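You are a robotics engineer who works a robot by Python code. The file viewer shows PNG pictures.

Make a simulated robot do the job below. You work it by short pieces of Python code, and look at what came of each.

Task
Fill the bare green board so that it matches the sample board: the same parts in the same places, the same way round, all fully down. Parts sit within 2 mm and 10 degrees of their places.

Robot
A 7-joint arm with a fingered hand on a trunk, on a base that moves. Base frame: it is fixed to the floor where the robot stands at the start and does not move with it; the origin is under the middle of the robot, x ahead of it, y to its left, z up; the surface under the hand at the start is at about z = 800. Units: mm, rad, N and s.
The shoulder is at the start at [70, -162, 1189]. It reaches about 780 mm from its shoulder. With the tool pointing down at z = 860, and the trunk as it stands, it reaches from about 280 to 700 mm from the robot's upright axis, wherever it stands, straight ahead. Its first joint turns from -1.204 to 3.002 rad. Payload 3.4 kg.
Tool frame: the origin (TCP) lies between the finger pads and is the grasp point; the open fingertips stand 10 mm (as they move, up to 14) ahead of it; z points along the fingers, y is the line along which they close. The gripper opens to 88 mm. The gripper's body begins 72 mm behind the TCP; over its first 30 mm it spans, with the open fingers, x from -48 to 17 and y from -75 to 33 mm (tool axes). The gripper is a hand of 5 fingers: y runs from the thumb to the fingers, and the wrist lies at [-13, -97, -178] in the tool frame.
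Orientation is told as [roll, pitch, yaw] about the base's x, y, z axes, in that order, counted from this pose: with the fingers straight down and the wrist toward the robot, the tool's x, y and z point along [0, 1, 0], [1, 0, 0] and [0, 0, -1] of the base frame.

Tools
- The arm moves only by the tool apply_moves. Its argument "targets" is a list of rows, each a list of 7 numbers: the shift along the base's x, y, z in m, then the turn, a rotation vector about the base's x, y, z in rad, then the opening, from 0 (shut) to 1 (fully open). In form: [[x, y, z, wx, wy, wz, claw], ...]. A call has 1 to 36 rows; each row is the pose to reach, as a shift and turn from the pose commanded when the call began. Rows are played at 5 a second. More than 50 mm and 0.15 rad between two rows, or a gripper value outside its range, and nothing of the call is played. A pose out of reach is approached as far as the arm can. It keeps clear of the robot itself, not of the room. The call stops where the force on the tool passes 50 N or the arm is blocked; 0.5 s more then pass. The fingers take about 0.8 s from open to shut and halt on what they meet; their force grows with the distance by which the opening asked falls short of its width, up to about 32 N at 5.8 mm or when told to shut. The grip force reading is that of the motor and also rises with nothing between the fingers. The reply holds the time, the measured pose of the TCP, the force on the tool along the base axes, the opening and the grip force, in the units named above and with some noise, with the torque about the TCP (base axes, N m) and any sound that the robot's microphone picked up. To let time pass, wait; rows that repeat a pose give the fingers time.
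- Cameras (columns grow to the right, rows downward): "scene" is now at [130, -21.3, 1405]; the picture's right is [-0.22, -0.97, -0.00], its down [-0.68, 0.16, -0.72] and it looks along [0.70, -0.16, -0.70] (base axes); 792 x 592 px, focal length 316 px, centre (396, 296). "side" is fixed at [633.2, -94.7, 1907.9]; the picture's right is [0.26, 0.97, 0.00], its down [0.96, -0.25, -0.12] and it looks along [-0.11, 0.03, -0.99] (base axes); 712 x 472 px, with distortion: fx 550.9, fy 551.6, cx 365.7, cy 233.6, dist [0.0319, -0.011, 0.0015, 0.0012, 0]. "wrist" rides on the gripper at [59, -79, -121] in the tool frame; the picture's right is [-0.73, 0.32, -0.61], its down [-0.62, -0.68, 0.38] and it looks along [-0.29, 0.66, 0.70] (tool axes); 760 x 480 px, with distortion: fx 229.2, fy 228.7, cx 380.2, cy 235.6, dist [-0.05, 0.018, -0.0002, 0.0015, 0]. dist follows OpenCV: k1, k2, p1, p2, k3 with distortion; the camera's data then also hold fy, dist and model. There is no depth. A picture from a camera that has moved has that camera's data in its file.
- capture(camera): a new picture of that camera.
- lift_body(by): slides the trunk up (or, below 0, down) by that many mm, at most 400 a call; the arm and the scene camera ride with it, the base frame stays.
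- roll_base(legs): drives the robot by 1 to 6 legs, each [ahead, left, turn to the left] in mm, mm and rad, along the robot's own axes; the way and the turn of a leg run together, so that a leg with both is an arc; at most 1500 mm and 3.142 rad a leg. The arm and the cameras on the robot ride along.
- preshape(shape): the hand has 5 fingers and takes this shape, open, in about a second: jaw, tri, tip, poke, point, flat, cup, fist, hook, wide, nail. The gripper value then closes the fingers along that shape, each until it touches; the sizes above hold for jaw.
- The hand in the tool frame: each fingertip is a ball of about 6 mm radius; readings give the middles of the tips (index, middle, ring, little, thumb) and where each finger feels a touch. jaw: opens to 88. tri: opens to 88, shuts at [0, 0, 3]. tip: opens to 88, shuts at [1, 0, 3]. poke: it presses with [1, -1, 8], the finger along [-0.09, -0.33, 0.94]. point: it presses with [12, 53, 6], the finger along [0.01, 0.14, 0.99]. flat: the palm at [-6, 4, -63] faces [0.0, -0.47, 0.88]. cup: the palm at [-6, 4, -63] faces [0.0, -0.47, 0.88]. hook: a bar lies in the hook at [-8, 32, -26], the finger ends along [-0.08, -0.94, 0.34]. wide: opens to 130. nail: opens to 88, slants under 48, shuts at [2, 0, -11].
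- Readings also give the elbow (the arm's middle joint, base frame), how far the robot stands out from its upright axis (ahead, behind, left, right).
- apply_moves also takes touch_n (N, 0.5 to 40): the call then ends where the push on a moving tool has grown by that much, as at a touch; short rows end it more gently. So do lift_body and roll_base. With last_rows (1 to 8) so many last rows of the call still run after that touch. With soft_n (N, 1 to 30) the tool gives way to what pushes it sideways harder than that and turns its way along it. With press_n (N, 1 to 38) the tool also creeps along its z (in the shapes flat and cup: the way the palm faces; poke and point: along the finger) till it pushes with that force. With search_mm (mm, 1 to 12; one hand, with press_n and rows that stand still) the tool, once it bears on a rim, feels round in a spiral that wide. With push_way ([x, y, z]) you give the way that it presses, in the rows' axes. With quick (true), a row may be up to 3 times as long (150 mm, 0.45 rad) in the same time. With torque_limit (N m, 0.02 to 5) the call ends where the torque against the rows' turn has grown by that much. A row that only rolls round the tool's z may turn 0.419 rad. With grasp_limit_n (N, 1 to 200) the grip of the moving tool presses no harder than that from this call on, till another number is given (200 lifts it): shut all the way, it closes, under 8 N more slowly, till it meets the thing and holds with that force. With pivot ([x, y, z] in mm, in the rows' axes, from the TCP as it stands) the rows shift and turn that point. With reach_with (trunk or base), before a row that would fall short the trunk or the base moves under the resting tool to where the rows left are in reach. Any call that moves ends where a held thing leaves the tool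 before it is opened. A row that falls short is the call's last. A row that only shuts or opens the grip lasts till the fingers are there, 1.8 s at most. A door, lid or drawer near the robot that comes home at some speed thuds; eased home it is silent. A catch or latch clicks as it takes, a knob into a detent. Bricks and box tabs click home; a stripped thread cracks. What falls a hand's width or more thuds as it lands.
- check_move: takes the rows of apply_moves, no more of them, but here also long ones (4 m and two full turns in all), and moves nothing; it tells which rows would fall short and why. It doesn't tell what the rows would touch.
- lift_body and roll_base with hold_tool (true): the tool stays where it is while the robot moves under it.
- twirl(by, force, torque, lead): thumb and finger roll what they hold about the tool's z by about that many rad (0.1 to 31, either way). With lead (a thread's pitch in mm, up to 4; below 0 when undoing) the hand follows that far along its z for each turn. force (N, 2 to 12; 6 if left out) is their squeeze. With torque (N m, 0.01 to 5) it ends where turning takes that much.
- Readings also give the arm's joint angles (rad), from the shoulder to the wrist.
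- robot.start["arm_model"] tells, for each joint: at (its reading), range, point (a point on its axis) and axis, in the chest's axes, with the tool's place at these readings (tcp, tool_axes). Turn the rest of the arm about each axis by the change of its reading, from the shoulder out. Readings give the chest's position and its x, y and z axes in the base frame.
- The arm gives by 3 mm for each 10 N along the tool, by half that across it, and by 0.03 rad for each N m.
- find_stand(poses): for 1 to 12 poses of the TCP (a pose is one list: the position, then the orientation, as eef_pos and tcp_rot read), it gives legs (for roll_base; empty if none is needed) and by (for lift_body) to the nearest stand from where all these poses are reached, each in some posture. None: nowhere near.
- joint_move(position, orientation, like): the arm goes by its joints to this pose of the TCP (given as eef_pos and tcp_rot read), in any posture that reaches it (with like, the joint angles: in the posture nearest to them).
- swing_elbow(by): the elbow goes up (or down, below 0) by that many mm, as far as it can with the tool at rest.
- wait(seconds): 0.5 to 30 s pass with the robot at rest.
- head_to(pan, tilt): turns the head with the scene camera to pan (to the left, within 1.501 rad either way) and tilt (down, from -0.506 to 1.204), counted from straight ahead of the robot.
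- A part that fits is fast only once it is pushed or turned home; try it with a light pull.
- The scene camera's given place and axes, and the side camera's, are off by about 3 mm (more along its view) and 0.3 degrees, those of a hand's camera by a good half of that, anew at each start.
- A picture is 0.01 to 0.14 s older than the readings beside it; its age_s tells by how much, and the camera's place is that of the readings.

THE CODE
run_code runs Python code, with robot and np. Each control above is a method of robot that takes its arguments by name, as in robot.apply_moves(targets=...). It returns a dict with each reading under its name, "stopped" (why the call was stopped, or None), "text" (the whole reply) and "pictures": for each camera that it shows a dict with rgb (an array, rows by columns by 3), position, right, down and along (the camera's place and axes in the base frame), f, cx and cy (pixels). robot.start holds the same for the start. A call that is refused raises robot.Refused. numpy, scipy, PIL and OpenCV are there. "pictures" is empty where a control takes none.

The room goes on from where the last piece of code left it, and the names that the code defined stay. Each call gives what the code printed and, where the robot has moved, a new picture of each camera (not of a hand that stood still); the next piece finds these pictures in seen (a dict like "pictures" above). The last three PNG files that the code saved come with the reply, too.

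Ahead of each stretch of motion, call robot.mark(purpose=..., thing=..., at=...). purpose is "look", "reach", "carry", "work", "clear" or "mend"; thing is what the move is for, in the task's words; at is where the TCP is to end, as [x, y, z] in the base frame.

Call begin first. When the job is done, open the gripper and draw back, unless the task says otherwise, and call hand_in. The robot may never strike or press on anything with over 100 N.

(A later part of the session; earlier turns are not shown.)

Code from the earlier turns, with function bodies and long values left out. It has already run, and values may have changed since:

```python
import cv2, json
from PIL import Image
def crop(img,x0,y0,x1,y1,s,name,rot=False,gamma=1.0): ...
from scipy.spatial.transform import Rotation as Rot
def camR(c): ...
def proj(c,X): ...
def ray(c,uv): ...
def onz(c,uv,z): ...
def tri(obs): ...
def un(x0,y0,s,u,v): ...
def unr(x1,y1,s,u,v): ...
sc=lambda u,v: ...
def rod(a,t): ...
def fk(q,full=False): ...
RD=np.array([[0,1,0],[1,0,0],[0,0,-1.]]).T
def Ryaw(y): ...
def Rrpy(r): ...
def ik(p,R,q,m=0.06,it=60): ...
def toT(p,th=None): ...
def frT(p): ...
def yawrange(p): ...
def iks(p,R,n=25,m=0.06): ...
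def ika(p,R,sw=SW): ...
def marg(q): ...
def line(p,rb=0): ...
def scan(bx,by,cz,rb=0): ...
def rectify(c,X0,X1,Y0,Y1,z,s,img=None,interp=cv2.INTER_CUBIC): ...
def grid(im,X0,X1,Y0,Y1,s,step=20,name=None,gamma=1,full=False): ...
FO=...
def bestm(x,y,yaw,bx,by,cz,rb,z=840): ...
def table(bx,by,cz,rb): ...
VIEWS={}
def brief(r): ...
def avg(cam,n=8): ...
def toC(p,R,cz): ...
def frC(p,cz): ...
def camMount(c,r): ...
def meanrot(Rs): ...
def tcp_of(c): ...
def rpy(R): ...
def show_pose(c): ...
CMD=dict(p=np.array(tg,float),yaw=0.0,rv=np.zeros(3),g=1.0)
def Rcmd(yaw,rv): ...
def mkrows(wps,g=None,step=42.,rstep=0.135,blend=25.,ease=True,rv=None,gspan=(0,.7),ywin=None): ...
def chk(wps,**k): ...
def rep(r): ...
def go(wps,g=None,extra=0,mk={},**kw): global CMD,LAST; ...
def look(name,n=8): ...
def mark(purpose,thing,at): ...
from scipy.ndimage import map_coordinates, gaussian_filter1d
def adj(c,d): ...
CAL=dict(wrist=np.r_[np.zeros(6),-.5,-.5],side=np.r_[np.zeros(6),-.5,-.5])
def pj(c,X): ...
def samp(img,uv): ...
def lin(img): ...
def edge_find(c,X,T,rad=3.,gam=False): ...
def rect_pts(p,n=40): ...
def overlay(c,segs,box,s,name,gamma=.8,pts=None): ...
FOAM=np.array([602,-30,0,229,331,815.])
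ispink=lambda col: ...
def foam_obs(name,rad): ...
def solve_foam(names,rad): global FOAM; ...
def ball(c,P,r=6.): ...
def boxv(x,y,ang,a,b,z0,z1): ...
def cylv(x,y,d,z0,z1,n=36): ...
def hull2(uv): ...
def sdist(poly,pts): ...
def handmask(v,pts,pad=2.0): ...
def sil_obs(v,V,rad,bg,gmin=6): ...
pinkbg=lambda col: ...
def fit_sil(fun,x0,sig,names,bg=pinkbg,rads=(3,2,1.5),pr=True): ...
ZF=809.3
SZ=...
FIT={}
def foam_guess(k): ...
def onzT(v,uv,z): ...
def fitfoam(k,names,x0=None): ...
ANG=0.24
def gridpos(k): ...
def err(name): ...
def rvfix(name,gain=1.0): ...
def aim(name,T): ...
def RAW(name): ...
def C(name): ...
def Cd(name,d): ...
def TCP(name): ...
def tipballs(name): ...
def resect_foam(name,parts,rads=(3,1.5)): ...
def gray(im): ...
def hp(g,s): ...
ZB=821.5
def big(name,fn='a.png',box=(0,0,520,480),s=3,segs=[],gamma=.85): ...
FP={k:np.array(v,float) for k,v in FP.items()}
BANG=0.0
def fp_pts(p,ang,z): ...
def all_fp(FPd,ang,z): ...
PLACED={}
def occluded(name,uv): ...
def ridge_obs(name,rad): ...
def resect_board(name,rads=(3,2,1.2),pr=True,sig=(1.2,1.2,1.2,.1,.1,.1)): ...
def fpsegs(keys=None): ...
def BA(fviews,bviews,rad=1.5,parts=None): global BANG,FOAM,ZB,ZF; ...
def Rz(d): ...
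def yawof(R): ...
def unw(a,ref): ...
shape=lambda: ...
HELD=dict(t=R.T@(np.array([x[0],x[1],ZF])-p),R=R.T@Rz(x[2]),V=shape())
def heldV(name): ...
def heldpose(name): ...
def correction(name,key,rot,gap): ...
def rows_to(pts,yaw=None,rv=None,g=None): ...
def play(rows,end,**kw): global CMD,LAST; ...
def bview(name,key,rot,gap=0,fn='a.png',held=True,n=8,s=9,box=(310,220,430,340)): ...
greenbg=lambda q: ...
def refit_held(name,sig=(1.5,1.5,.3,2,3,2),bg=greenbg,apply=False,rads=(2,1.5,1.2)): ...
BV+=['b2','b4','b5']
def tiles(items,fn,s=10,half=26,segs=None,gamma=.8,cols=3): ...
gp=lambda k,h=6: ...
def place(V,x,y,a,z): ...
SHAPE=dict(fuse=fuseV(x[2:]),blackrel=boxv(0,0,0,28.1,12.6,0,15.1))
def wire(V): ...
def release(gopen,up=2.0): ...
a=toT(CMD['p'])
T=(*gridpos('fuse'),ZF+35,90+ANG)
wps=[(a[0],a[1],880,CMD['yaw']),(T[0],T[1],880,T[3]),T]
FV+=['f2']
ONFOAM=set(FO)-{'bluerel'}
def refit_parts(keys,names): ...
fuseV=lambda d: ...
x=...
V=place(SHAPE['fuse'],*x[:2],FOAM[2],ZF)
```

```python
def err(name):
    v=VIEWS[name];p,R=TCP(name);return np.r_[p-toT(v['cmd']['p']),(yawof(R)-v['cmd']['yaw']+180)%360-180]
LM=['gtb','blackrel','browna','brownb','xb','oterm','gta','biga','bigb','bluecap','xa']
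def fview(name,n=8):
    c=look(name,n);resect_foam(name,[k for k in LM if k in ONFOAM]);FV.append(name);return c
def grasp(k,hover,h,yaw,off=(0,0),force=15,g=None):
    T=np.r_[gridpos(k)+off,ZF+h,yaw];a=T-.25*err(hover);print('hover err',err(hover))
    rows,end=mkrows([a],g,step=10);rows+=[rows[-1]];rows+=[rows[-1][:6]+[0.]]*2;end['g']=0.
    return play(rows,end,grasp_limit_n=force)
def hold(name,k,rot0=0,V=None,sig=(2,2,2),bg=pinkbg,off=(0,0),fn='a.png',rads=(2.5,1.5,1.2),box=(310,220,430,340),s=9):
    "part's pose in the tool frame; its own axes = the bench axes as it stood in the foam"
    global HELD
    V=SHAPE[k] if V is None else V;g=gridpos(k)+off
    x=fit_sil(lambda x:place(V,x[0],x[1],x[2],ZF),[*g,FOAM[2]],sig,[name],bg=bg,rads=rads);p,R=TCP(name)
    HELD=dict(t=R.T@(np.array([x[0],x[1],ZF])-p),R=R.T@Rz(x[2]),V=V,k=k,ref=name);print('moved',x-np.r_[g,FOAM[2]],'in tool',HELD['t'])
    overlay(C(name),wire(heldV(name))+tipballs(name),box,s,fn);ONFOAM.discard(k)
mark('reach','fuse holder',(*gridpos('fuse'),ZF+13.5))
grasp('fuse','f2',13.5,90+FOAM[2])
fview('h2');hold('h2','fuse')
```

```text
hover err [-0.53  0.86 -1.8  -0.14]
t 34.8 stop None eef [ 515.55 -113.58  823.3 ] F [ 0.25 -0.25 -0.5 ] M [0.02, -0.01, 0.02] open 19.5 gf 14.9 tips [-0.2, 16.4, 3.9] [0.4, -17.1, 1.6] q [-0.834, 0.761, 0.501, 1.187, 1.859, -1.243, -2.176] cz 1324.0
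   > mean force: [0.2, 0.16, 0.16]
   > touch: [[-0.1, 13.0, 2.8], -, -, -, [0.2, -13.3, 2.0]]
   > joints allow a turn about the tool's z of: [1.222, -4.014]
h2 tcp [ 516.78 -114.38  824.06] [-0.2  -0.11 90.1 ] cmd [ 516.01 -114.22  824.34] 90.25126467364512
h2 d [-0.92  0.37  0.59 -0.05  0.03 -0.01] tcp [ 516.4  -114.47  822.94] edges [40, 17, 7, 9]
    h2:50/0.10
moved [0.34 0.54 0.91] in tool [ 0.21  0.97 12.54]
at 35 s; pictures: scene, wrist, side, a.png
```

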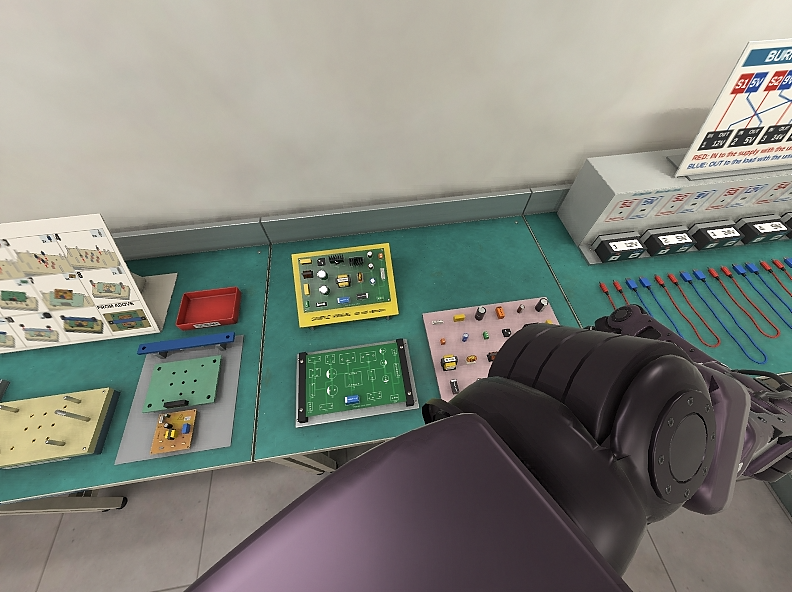

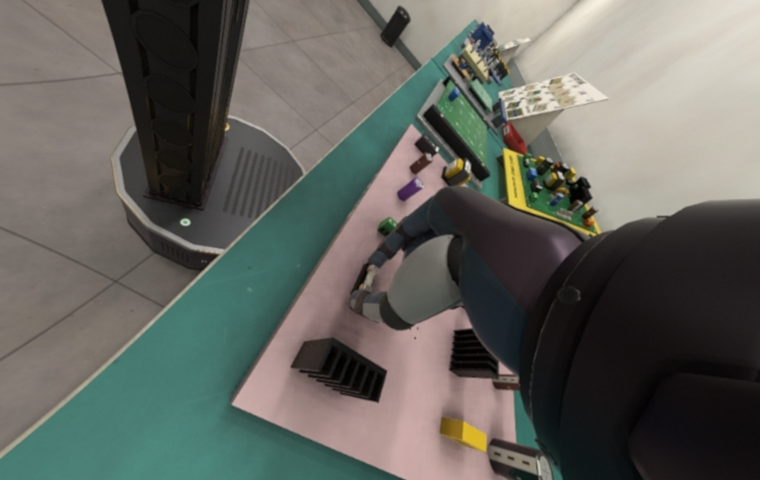

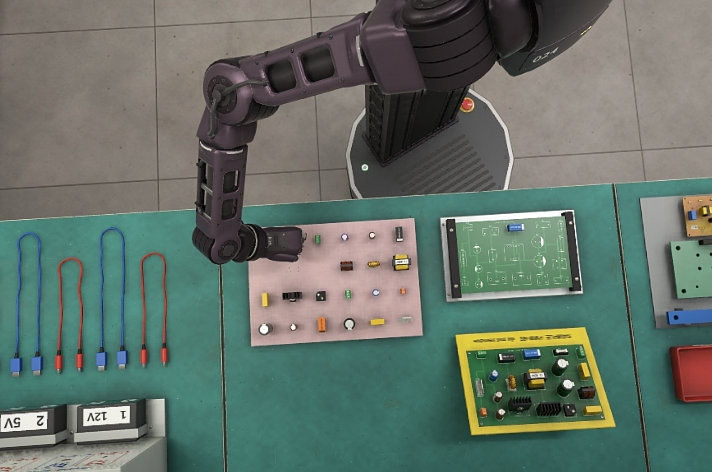

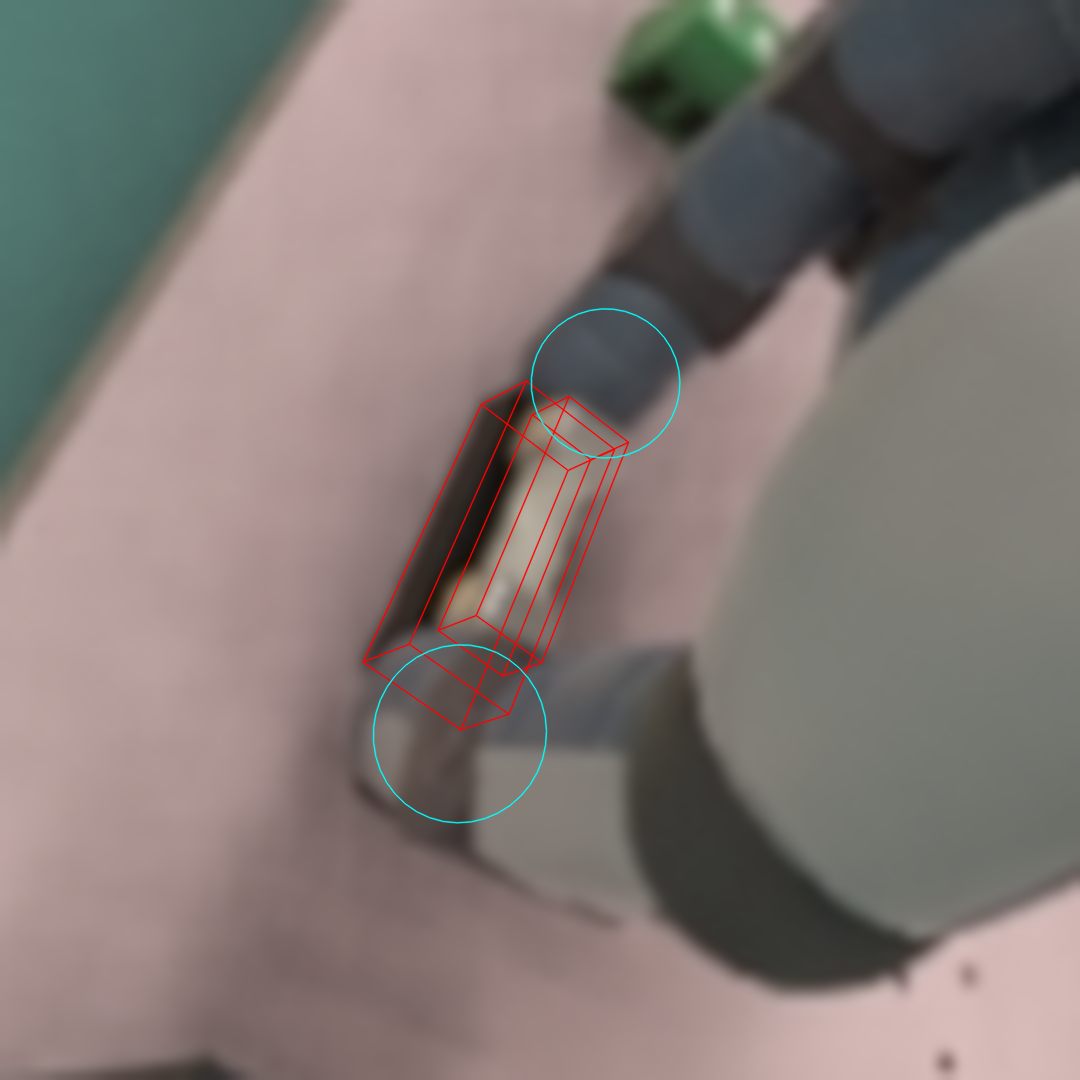

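```python
def target(key,rot,gap,yawref):
    R=Rz(rot+BANG)@HELD['R'].T;yw=unw(yawof(R),yawref);R=Rz(yw)@RD
    return np.r_[np.r_[FP[key][:2],ZB+gap]-R@HELD['t'],yw]
def carry(key,rot,yaw,thing,zc=882,gap=8,via=None,check=True,bias=(0,0,0)):
    T=target(key,rot,gap,yaw);T[:3]+=bias;a=toT(CMD['p']);mark('carry',thing,T-[0,0,gap,0])
    wps=[(a[0],a[1],zc,CMD['yaw'])]+(via or [])+[(T[0],T[1],zc,T[3]),T+[0,0,6,0]]
    rows,end=mkrows(wps,blend=26)
    R0=rows[-1]
    for dz in(3,5,6):rows.append([R0[0],R0[1],R0[2]-dz/1000]+R0[3:])
    end['p']=frT(T[:3])
    if check:
        t=robot.check_move(targets=rows)['text'].split('\n')[0];print(len(rows),t)
        if 'every row' not in t:return None
    return play(rows,end)
carry('FU',0,90,'fuse holder')
print(bview('b7','FU',0));V=refit_held('b7')
```

```text
19 every row is in reach
t 38.8 stop None eef [512.91 387.52 843.2 ] F [0.55 0.82 0.5 ] M [0.03, -0.01, -0.02] open 19.8 gf 14.8 tips [-0.2, 16.4, 3.9] [1.4, -17.2, 1.9] q [-0.11, 0.302, -0.476, 1.909, 0.552, -1.108, -0.581] cz 1323.7
   > touch: [[0.7, 12.8, 2.9], -, -, -, [1.1, -12.6, 1.9]]
   > joints allow a turn about the tool's z of: [0.524, -4.014]
b7 tcp [514.92 387.4  842.08] [-0.11 -0.19 89.17] cmd [513.37 385.76 844.3 ] 89.1781585199135
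b7 d [ 0.05 -0.79 -1.23 -0.03  0.04 -0.03] n 173 med 0.162 tcp [513.97 387.18 843.21]
b7 base off [0.61 1.46 6.91] turn needed (deg) [-0.07 -0.11 -0.  ]
(array([512.73, 384.31, 837.39,  89.17]), array([-0., -0.,  0.]))
    b7:49/0.12
b7 held change [ 0.18 -0.19 -0.01  0.29  2.38  0.35] base shift [ 0.57 -0.24 -0.02]
at 39 s; pictures: scene, wrist, side, a.png
```

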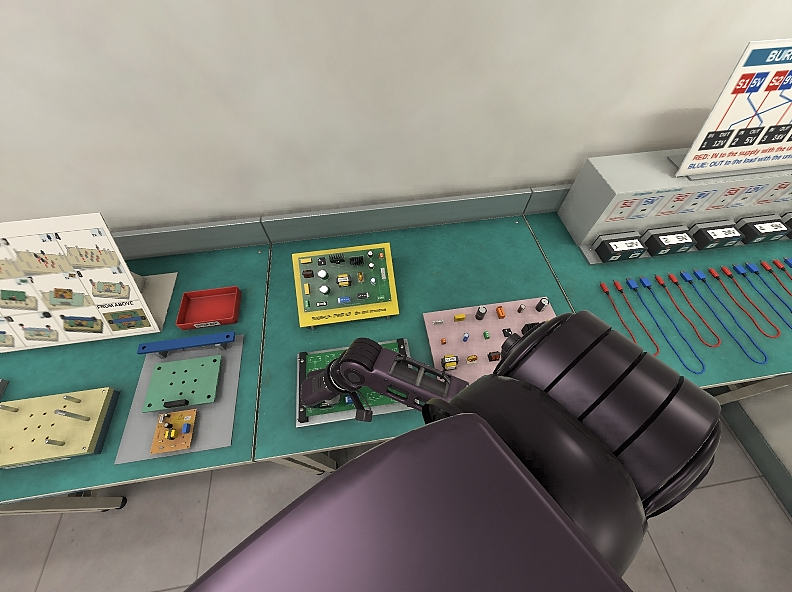

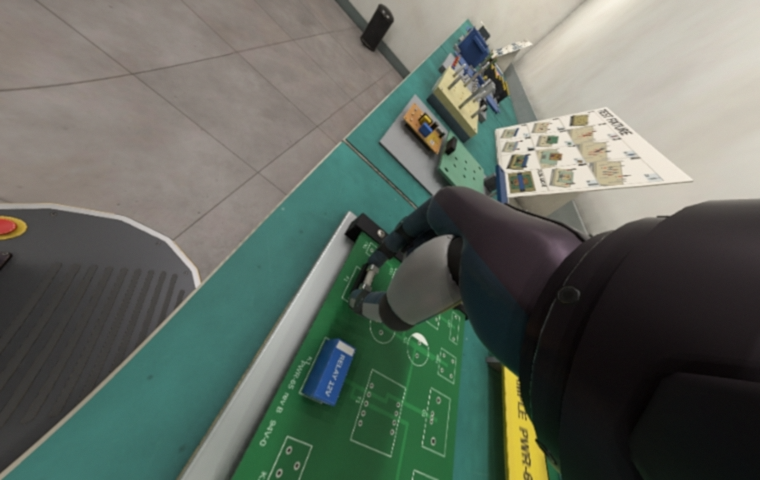

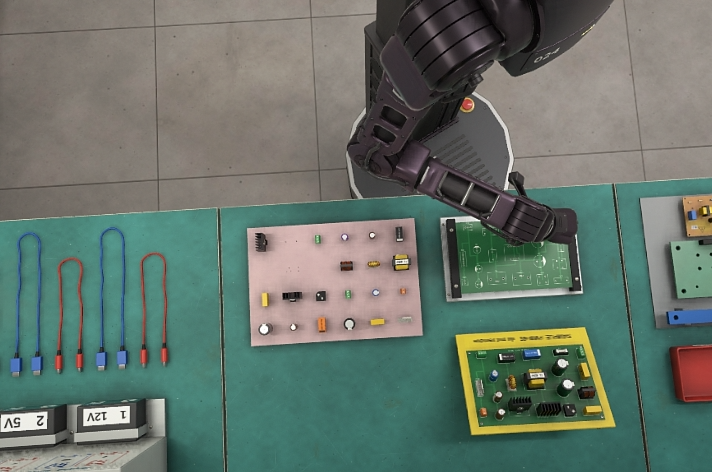

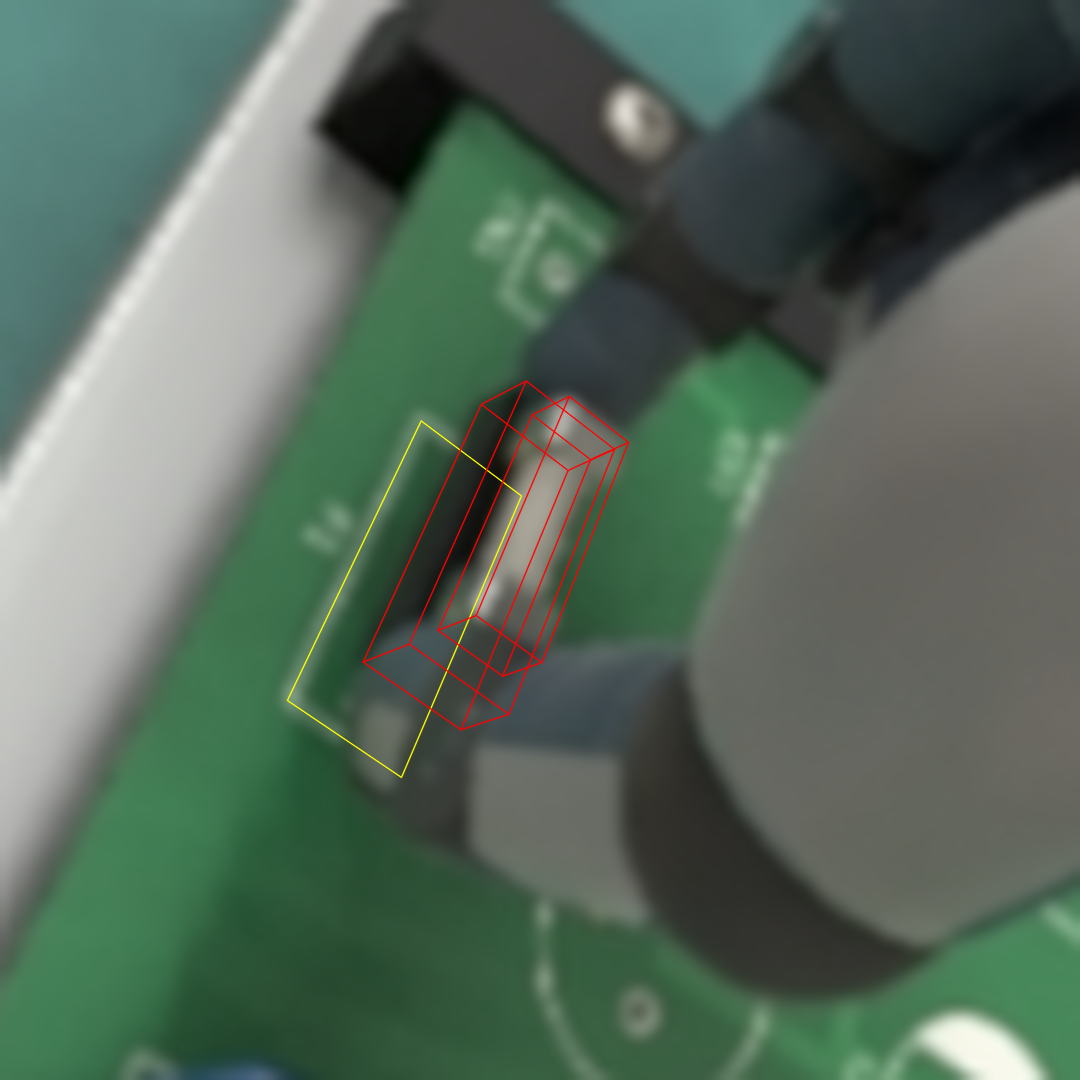

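```python
BV+=['b7']
def quiet(f,*a,**k):
    import io,contextlib
    with contextlib.redirect_stdout(io.StringIO()):return f(*a,**k)
def remap(n=1):
    "new adjustment; the held part's pose is re-derived from its picture in the foam"
    old=TCP(HELD['ref'])[0][2]-ZF
    for i in range(n):quiet(BA,FV,BV,1.3)
    print('ZF',round(ZF,2),'ZB',round(ZB,2),'cal',CAL['wrist'],'height at grasp changed by',round(TCP(HELD['ref'])[0][2]-ZF-old,2))
remap(2);hold('h2','fuse',fn=None)
print(FP['FU'],FP['RB'])
V=refit_held('b7',sig=(1,1,.2,1,2,2),apply=True)
a,rv=correction('b7','FU',0,0);print(a)
def check_placed(key,V0,names,rot=0,fn=None):
    f=lambda x:(V0@Rz(rot+BANG+x[3]).T)@Rot.from_rotvec(np.radians([x[4],x[5],0])).as_matrix().T+np.r_[FP[key][:2],ZB]+x[:3]
    x=fit_sil(f,np.zeros(6),[1,1,2,3,2,2],names,bg=greenbg,rads=(2,1.5,1.2));print(key,'off',x[:3],'yaw',round(x[3],1),'tilt',x[4:]);return f(x)
PLACED['RB']=boxv(*FP['RB'][:2],BANG,12.7,28.2,ZB,ZB+15.0)
check_placed('RB',boxv(0,0,0,12.7,28.2,0,15.0),['b7'])
tiles([('b7',np.r_[FP['RB'][:2],ZB+7]),('b7',np.r_[FP['FU'][:2],ZB+10])],'a.png',s=9,half=42,segs=[wire(PLACED['RB']),wire(heldV('b7'))+[(s,(255,255,0)) for s in fpsegs(['FU'])]],cols=2)
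```

```text
ZF 810.72 ZB 823.55 cal [-0.1  -0.3  -0.03  0.1  -0.09  0.06 -0.56 -0.54] height at grasp changed by -0.0
    h2:50/0.10
moved [0.41 0.64 0.89] in tool [ 0.26  1.07 12.54]
[513.32 386.96  11.29  27.3 ] [516.26 330.9   14.02  30.55]
    b7:50/0.13
b7 held change [ 0.18 -0.28  0.    0.05  2.41  0.48] base shift [ 0.57 -0.29 -0.02]
b7 base off [0.14 1.13 6.68] turn needed (deg) [-0.08 -2.45  0.46]
[512.7  384.65 837.64  89.64]
    b7:177/0.11
RB off [-1.33 -1.04  3.  ] yaw -0.6 tilt [-1.23  3.34]
at 39 s; pictures: a.png
```

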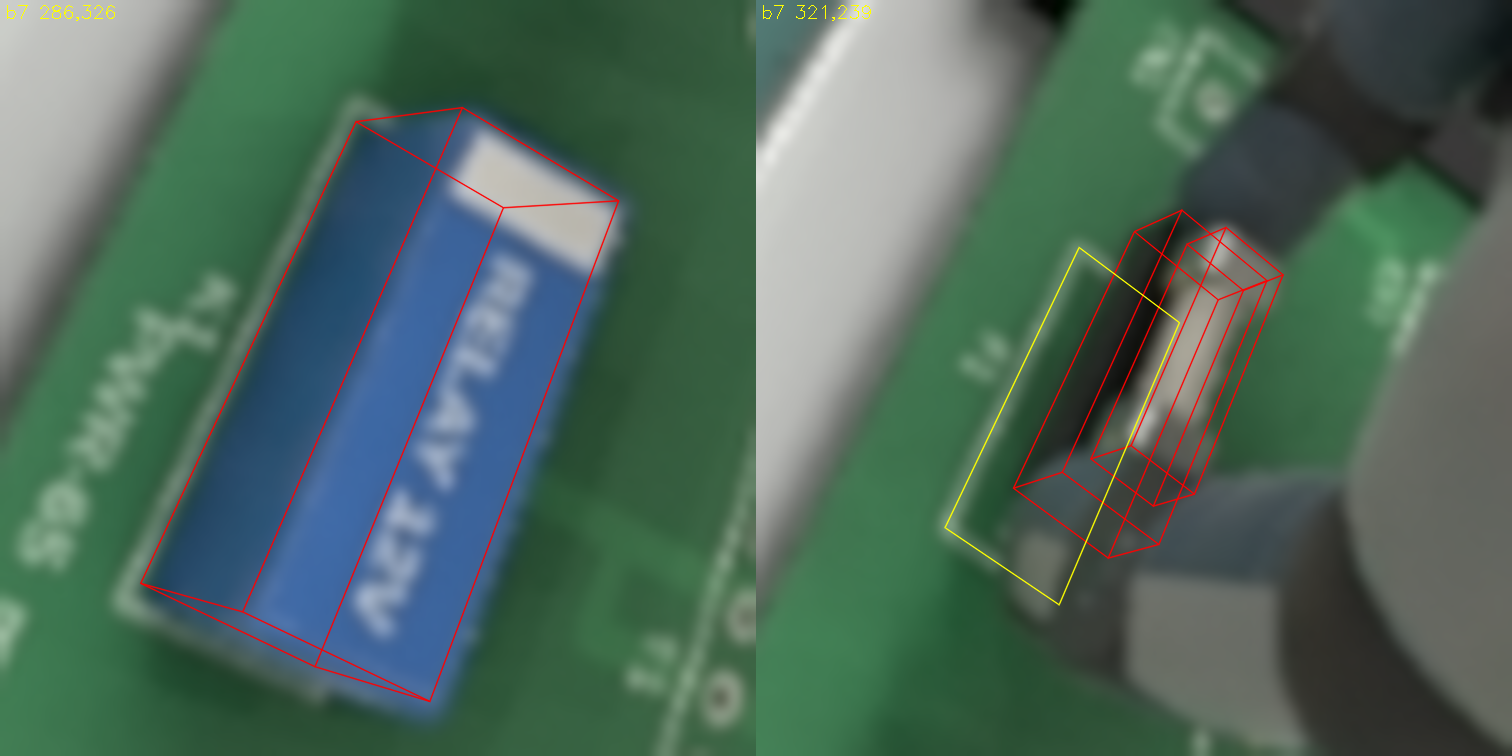

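```python
GAM=2.2
def sil_obs(v,V,rad,bg,gmin=4):
    c=C(v);cp=(frT(V)-c['position'])@camR(c).T
    if (cp[:,2]<20).any() or (np.hypot(cp[:,0],cp[:,1])>2.1*cp[:,2]).any():return np.zeros((0,2))
    poly=hull2(pj(c,V));d=np.roll(poly,-1,0)-poly;l=np.linalg.norm(d,axis=1);cum=np.r_[0,np.cumsum(l)]
    ss=np.arange(.3,cum[-1],.8);i=np.searchsorted(cum,ss)-1;u=ss-cum[i];t=d[i]/l[i,None];uv=poly[i]+t*u[:,None];n=np.c_[t[:,1],-t[:,0]]
    keep=np.ones(len(ss),bool) if len(V)>40 else (u>1.2)&(l[i]-u>1.2)
    s=np.arange(-rad-2,rad+2.01,.25);pr=samp(c['rgb'],uv[:,None]+s[None,:,None]*n[:,None])
    pl=(np.clip(pr,1,255)/255)**GAM;m=pl.mean(1,keepdims=True)
    g=np.linalg.norm(gaussian_filter1d(pl,1.5,axis=1,order=1,mode='nearest')*255/GAM*m**(1/GAM-1),axis=2)*4
    g2=g.copy();g2[:,:8]=0;g2[:,-8:]=0;j=g2.argmax(1);a=np.arange(len(j))
    den=g[a,j-1]-2*g[a,j]+g[a,j+1];off=np.clip(.5*(g[a,j-1]-g[a,j+1])/np.minimum(den,-1e-9),-1,1)
    pts=uv+(s[j]+off*.25)[:,None]*n;H,W=c['rgb'].shape[:2]
    ok=keep&(j>8)&(j<len(s)-9)&(g[a,j]>gmin)&(pts[:,0]>3)&(pts[:,0]<W-4)&(pts[:,1]>3)&(pts[:,1]<H-4)
    if bg is not None:ok&=bg(pr[a,np.clip(j+7,0,len(s)-1)])
    ok&=~handmask(VIEWS[v] if isinstance(v,str) else v,pts)
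    return pts[ok]
for GAM in(1.0,2.2):
    print('gamma',GAM)
    for k,vs in(('bluerel',['w0','f1','g1']),('blackrel',['w0','f1','g1','f2','h2']),('xb',['w0','f1','g1','f2','h2'])):
        x=FIT[k][0];print(k,fit_sil(lambda x:boxv(*x[:5],ZF,ZF+x[5]),[*gridpos(k),FOAM[2],*x[3:]],[.5,.5,.2,2,2,2],vs,rads=(2,1.5))-np.r_[gridpos(k),0,0,0,0])
    print('board',fit_sil(lambda x:boxv(*x[:5],ZB,ZB+x[5]),[*FP['RB'][:2],BANG,12.7,29,15.5],[.5,.5,2,.3,.3,2],['b7','b5'],bg=greenbg,rads=(2,1.5))-np.r_[FP['RB'][:2],0,0,0,0])
```

```text
gamma 1.0
    w0:53/0.28 f1:122/0.12 g1:74/0.10
bluerel [ 0.11  0.1   0.3  12.87 28.19 14.8 ]
    w0:114/0.11 f1:37/0.07 g1:34/0.13 f2:35/0.12 h2:33/0.11
blackrel [ 0.34  0.18  0.08 27.98 12.81 14.78]
    w0:20/0.25 f1:28/0.13 g1:57/0.16 f2:57/0.18 h2:58/0.16
xb [-0.43  0.26 -0.57 24.56  9.51 19.43]
    b7:174/0.13 b5:93/0.20
board [ 0.27 -0.57  0.13 13.07 28.67 16.03]
gamma 2.2
    w0:53/0.22 f1:125/0.12 g1:75/0.08
bluerel [ 0.13 -0.07  0.27 13.35 28.32 14.83]
    w0:124/0.13 f1:37/0.17 g1:39/0.19 f2:39/0.22 h2:36/0.25
blackrel [ 0.28 -0.31  0.18 28.83 13.55 15.25]
    w0:31/0.18 f1:74/0.17 g1:106/0.13 f2:86/0.13 h2:87/0.17
xb [-0.15  0.29  0.04 25.68  9.93 18.71]
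    b7:166/0.10 b5:87/0.18
board [ 0.03 -0.66 -0.01 12.84 28.42 16.28]
at 39 s; pictures: none, as the robot has not moved
```

```python
GAM=1.5
EM=np.array([0,.3])
def insert(name,key,rot,relax=.4,depth=2.6,touch=6.5,dyaw=True,extra=(0,0)):
    b,Rp=heldpose(name);off=b-np.r_[FP[key][:2],ZB];dy=np.degrees(Rot.from_matrix(Rz(rot+BANG)@Rp.T).as_rotvec()[2]) if dyaw else 0
    e=err(name)[:2]-EM;a=toT(CMD['p']);p,R=TCP(name)
    sh=-off[:2]+relax*e+extra-((Rz(dy)@(b-p))-(b-p))[:2];gap=off[2];print('off',off,'dyaw',round(dy,2),'shift',sh)
    zs=[];z=gap
    while z>-depth:
        z-= (0.6 if len(zs)<2 and gap<8 else 2.0 if z>8 else 1.2);zs.append(max(z,-depth))
    z0=a[2]-gap+relax*min(err(name)[2],0)
    rows,end=rows_to([(a[0]+sh[0],a[1]+sh[1],z0+z) for z in zs],yaw=CMD['yaw']+dy)
    return play(rows,end,touch_n=touch)
insert('b7','FU',0)
bview('b8','FU',0);V=refit_held('b8')
```

```text
off [0.14 1.13 6.68] dyaw 0.46 shift [ 0.22 -0.64]
t 41.1 stop stopped in row 9: the force on the tool changed by as much as was asked; the commanded pose now lies on the row's line, as far along as the tool got eef [514.26 387.38 840.4 ] F [-0.12  0.08  2.2 ] M [0.05, -0.01, -0.04] open 19.8 gf 15.1 tips [-0.2, 16.4, 3.9] [1.4, -17.2, 1.9] q [-0.106, 0.305, -0.482, 1.899, 0.56, -1.098, -0.592] cz 1323.6
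   > touch: [[0.5, 13.0, 2.6], -, -, -, [1.4, -13.3, 2.1]]
   > joints allow a turn about the tool's z of: [0.524, -4.014]
   > stopped in row 9: the force on the tool changed by as much as was asked; the commanded pose now lies on the row's line, as far along as the tool got
b8 tcp [514.   386.13 840.17] [-0.04 -0.16 89.61] cmd [513.58 385.12 839.74] 89.64125086754972
b8 d [ 0.25  0.1   1.   -0.01 -0.03  0.04] n 172 med 0.064 tcp [514.6  386.86 839.66]
b8 base off [0.49 0.72 3.58] turn needed (deg) [-0.06 -2.48  0.02]
    b8:44/0.13
b8 held change [ 0.12  0.47  0.   -0.07 -2.73  0.01] base shift [-0.33  0.48  0.03]
at 41 s; pictures: scene, wrist, side, a.png
```

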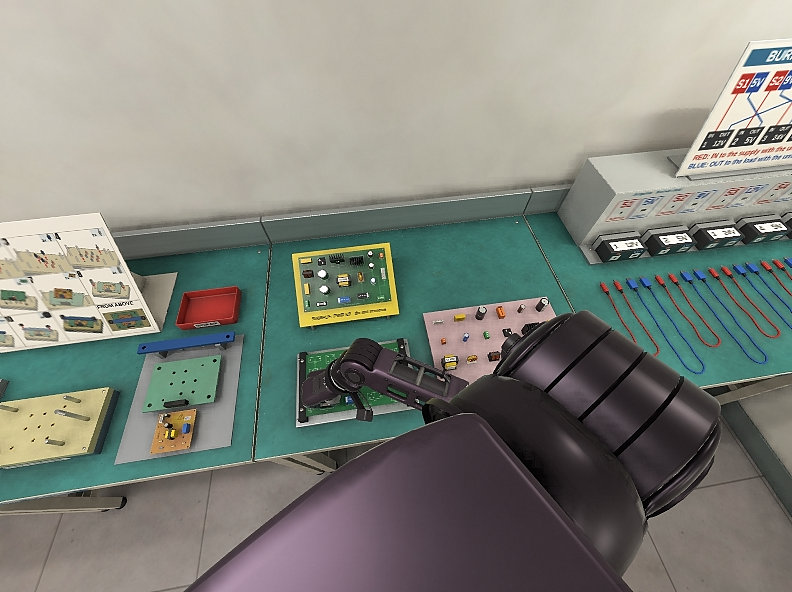

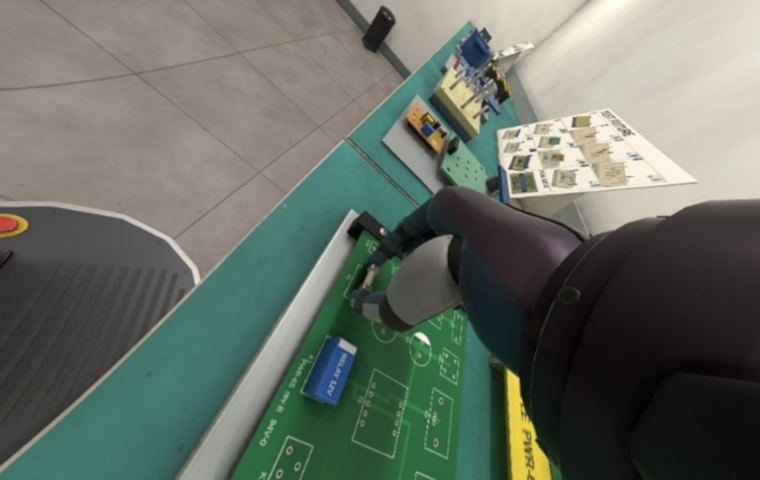

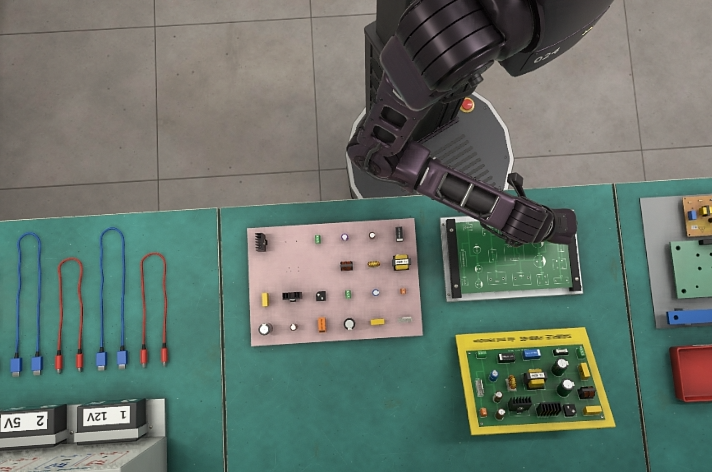

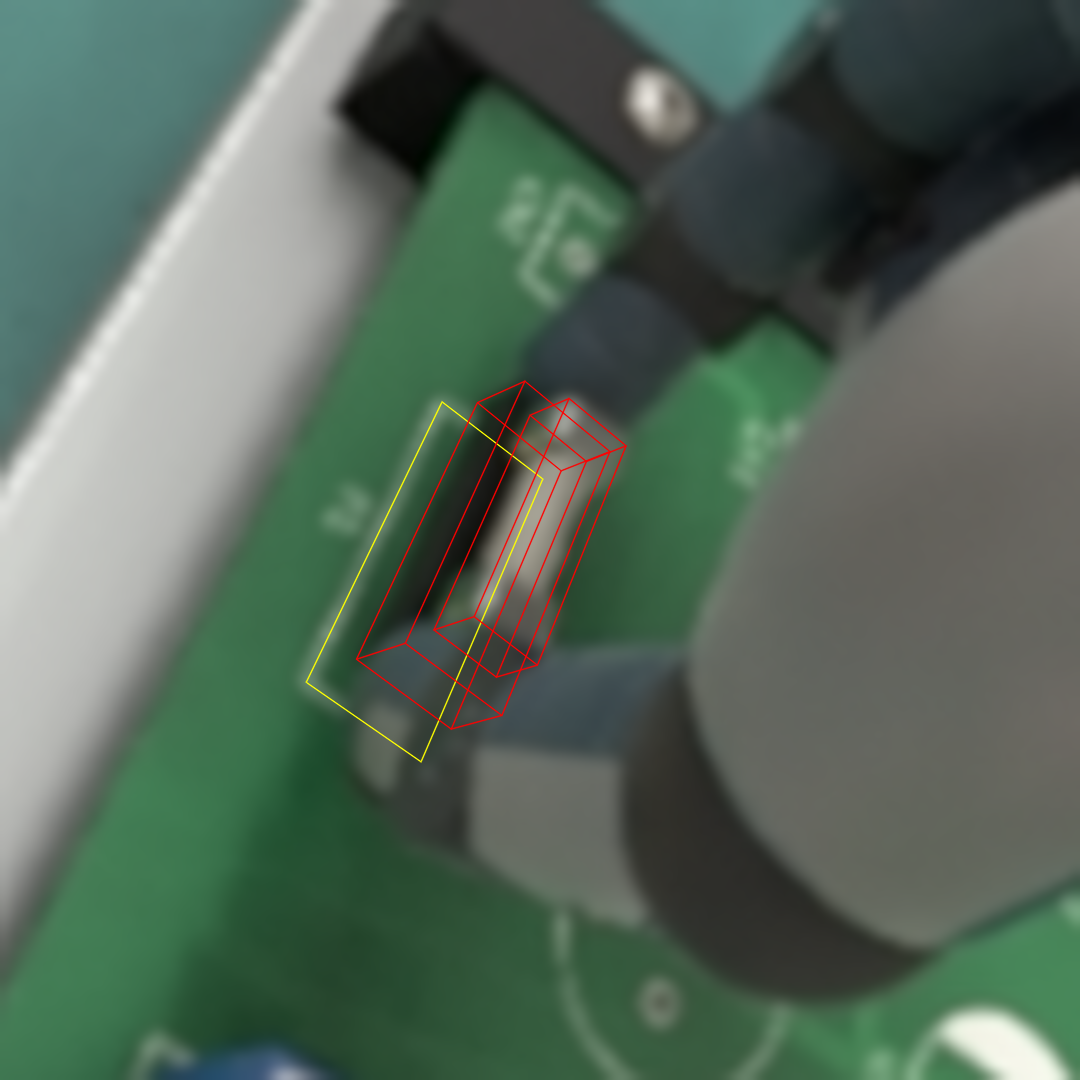

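```python
def retry(sh,gap,up=1.0,depth=2.6,touch=6.5,dy=0):
    a=toT(CMD['p']);sh=np.array(sh,float)
    P=[a+[0,0,up],a+[*sh,up],a+[*sh,up*.6]]+[a+[*sh,-z] for z in np.r_[np.arange(.5,gap+depth,1.2),gap+depth]]
    return play(*rows_to(P,yaw=CMD['yaw']+dy),touch_n=touch)
retry((-.7,-1.1),3.6)
bview('b9','FU',0);V=refit_held('b9')
```

```text
t 43.1 stop stopped in row 8: the force on the tool changed by as much as was asked; the commanded pose now lies on the row's line, as far along as the tool got eef [513.09 386.12 840.4 ] F [-0.27  0.35  2.7 ] M [0.06, 0.02, 0.03] open 21.8 gf 14.9 tips [11.0, 11.9, 2.7] [-5.9, -14.4, 1.0] q [-0.113, 0.309, -0.482, 1.901, 0.562, -1.091, -0.592] cz 1323.6
   > touch: [[9.2, 10.4, 3.0], -, -, -, [-3.8, -12.1, 0.7]]
   > joints allow a turn about the tool's z of: [0.524, -4.014]
   > stopped in row 8: the force on the tool changed by as much as was asked; the commanded pose now lies on the row's line, as far along as the tool got
b9 tcp [513.22 386.42 839.76] [-0.23 -0.38 89.51] cmd [512.88 384.02 839.59] 89.64125086754972
b9 d [ 0.15  1.34  0.12 -0.03  0.05  0.03] n 166 med 0.069 tcp [514.07 385.66 839.22]
b9 base off [-0.02 -0.44  3.14] turn needed (deg) [-0.25 -2.35  0.07]
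    b9:21/0.28
b9 held change [-0.13 -1.65 -0.02 -0.62  2.03 -0.24] base shift [ 0.21 -1.55 -0.06]
at 43 s; pictures: scene, wrist, side, a.png
```

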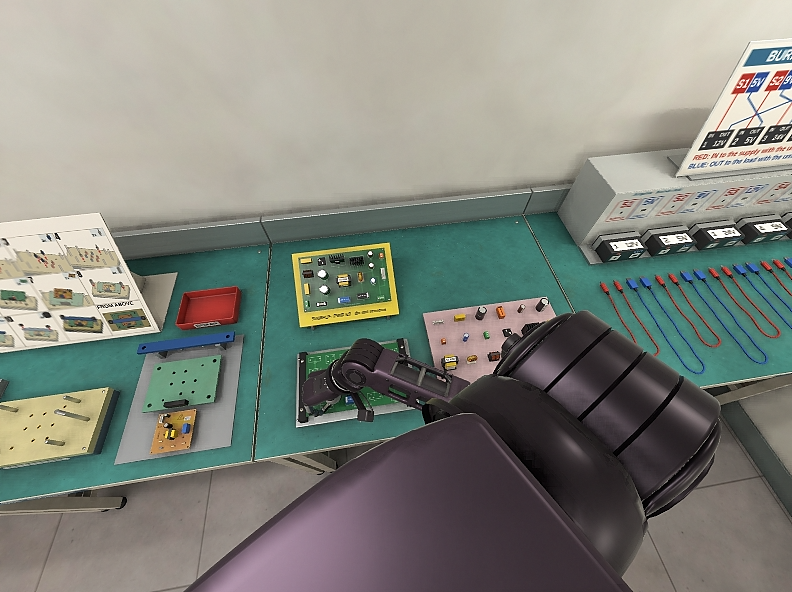

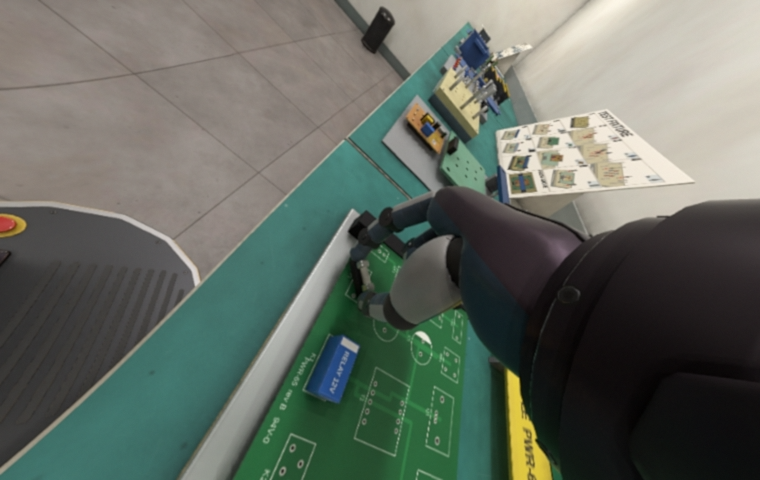

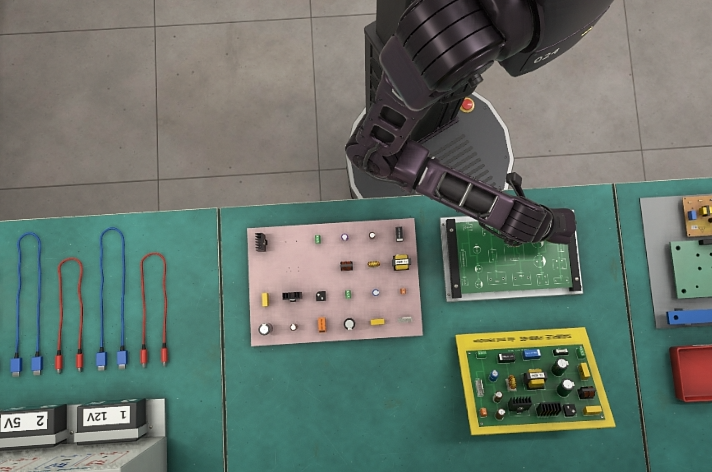

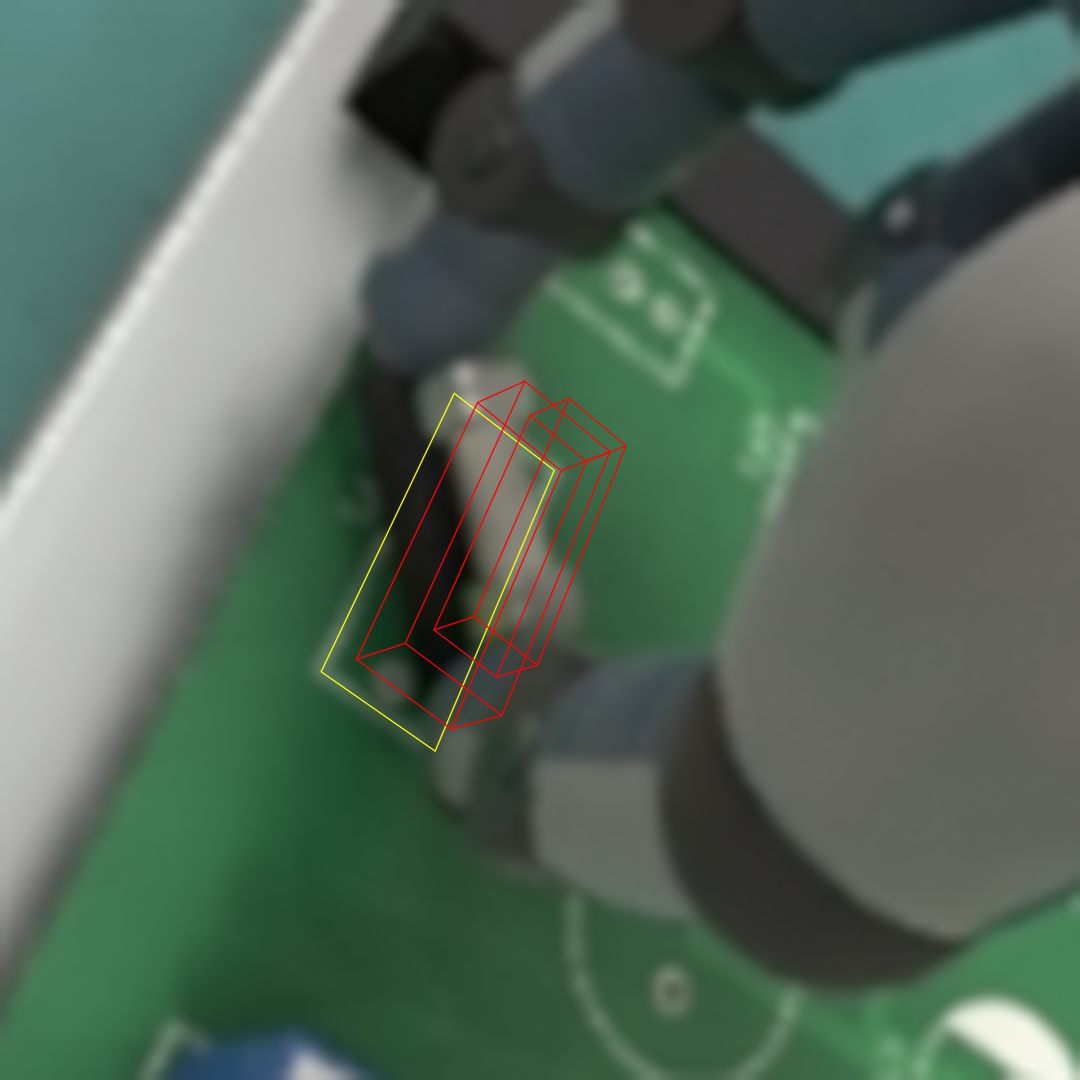

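```python
mark('mend','fuse holder',toT(CMD['p'])+[0,0,3])
a=toT(CMD['p'])
play(*rows_to([a+[0,0,2],a+[0,0,3.5],a+[0,0,3.5],a+[0,0,3.5],a+[0,0,3.5]]),grasp_limit_n=5)
bview('b10','FU',0);
```

```text
t 45.0 stop None eef [513.09 384.08 841.9 ] F [ 0.59 -0.39 -0.3 ] M [0.02, -0.03, 0.0] open 21.5 gf 4.9 tips [0.2, 14.7, 3.4] [0.8, -19.0, 1.9] q [-0.112, 0.312, -0.48, 1.913, 0.559, -1.105, -0.585] cz 1323.7
   > mean force: [0.09, 0.14, 0.15]
   > touch: [[0.7, 11.8, 3.4], -, -, -, [0.7, -13.2, 1.9]]
   > joints allow a turn about the tool's z of: [0.524, -4.014]
b10 tcp [513.76 382.99 842.35] [-0.09  0.1  89.64] cmd [512.88 384.02 843.09] 89.64125086754972
b10 d [-0.14 -0.33  1.71 -0.04 -0.05 -0.04] n 165 med 0.055 tcp [513.98 384.4  841.28]
b10 base off [-0.14 -1.78  5.2 ] turn needed (deg) [ 0.16 -2.49  0.04]
at 45 s; pictures: scene, wrist, side, a.png
```

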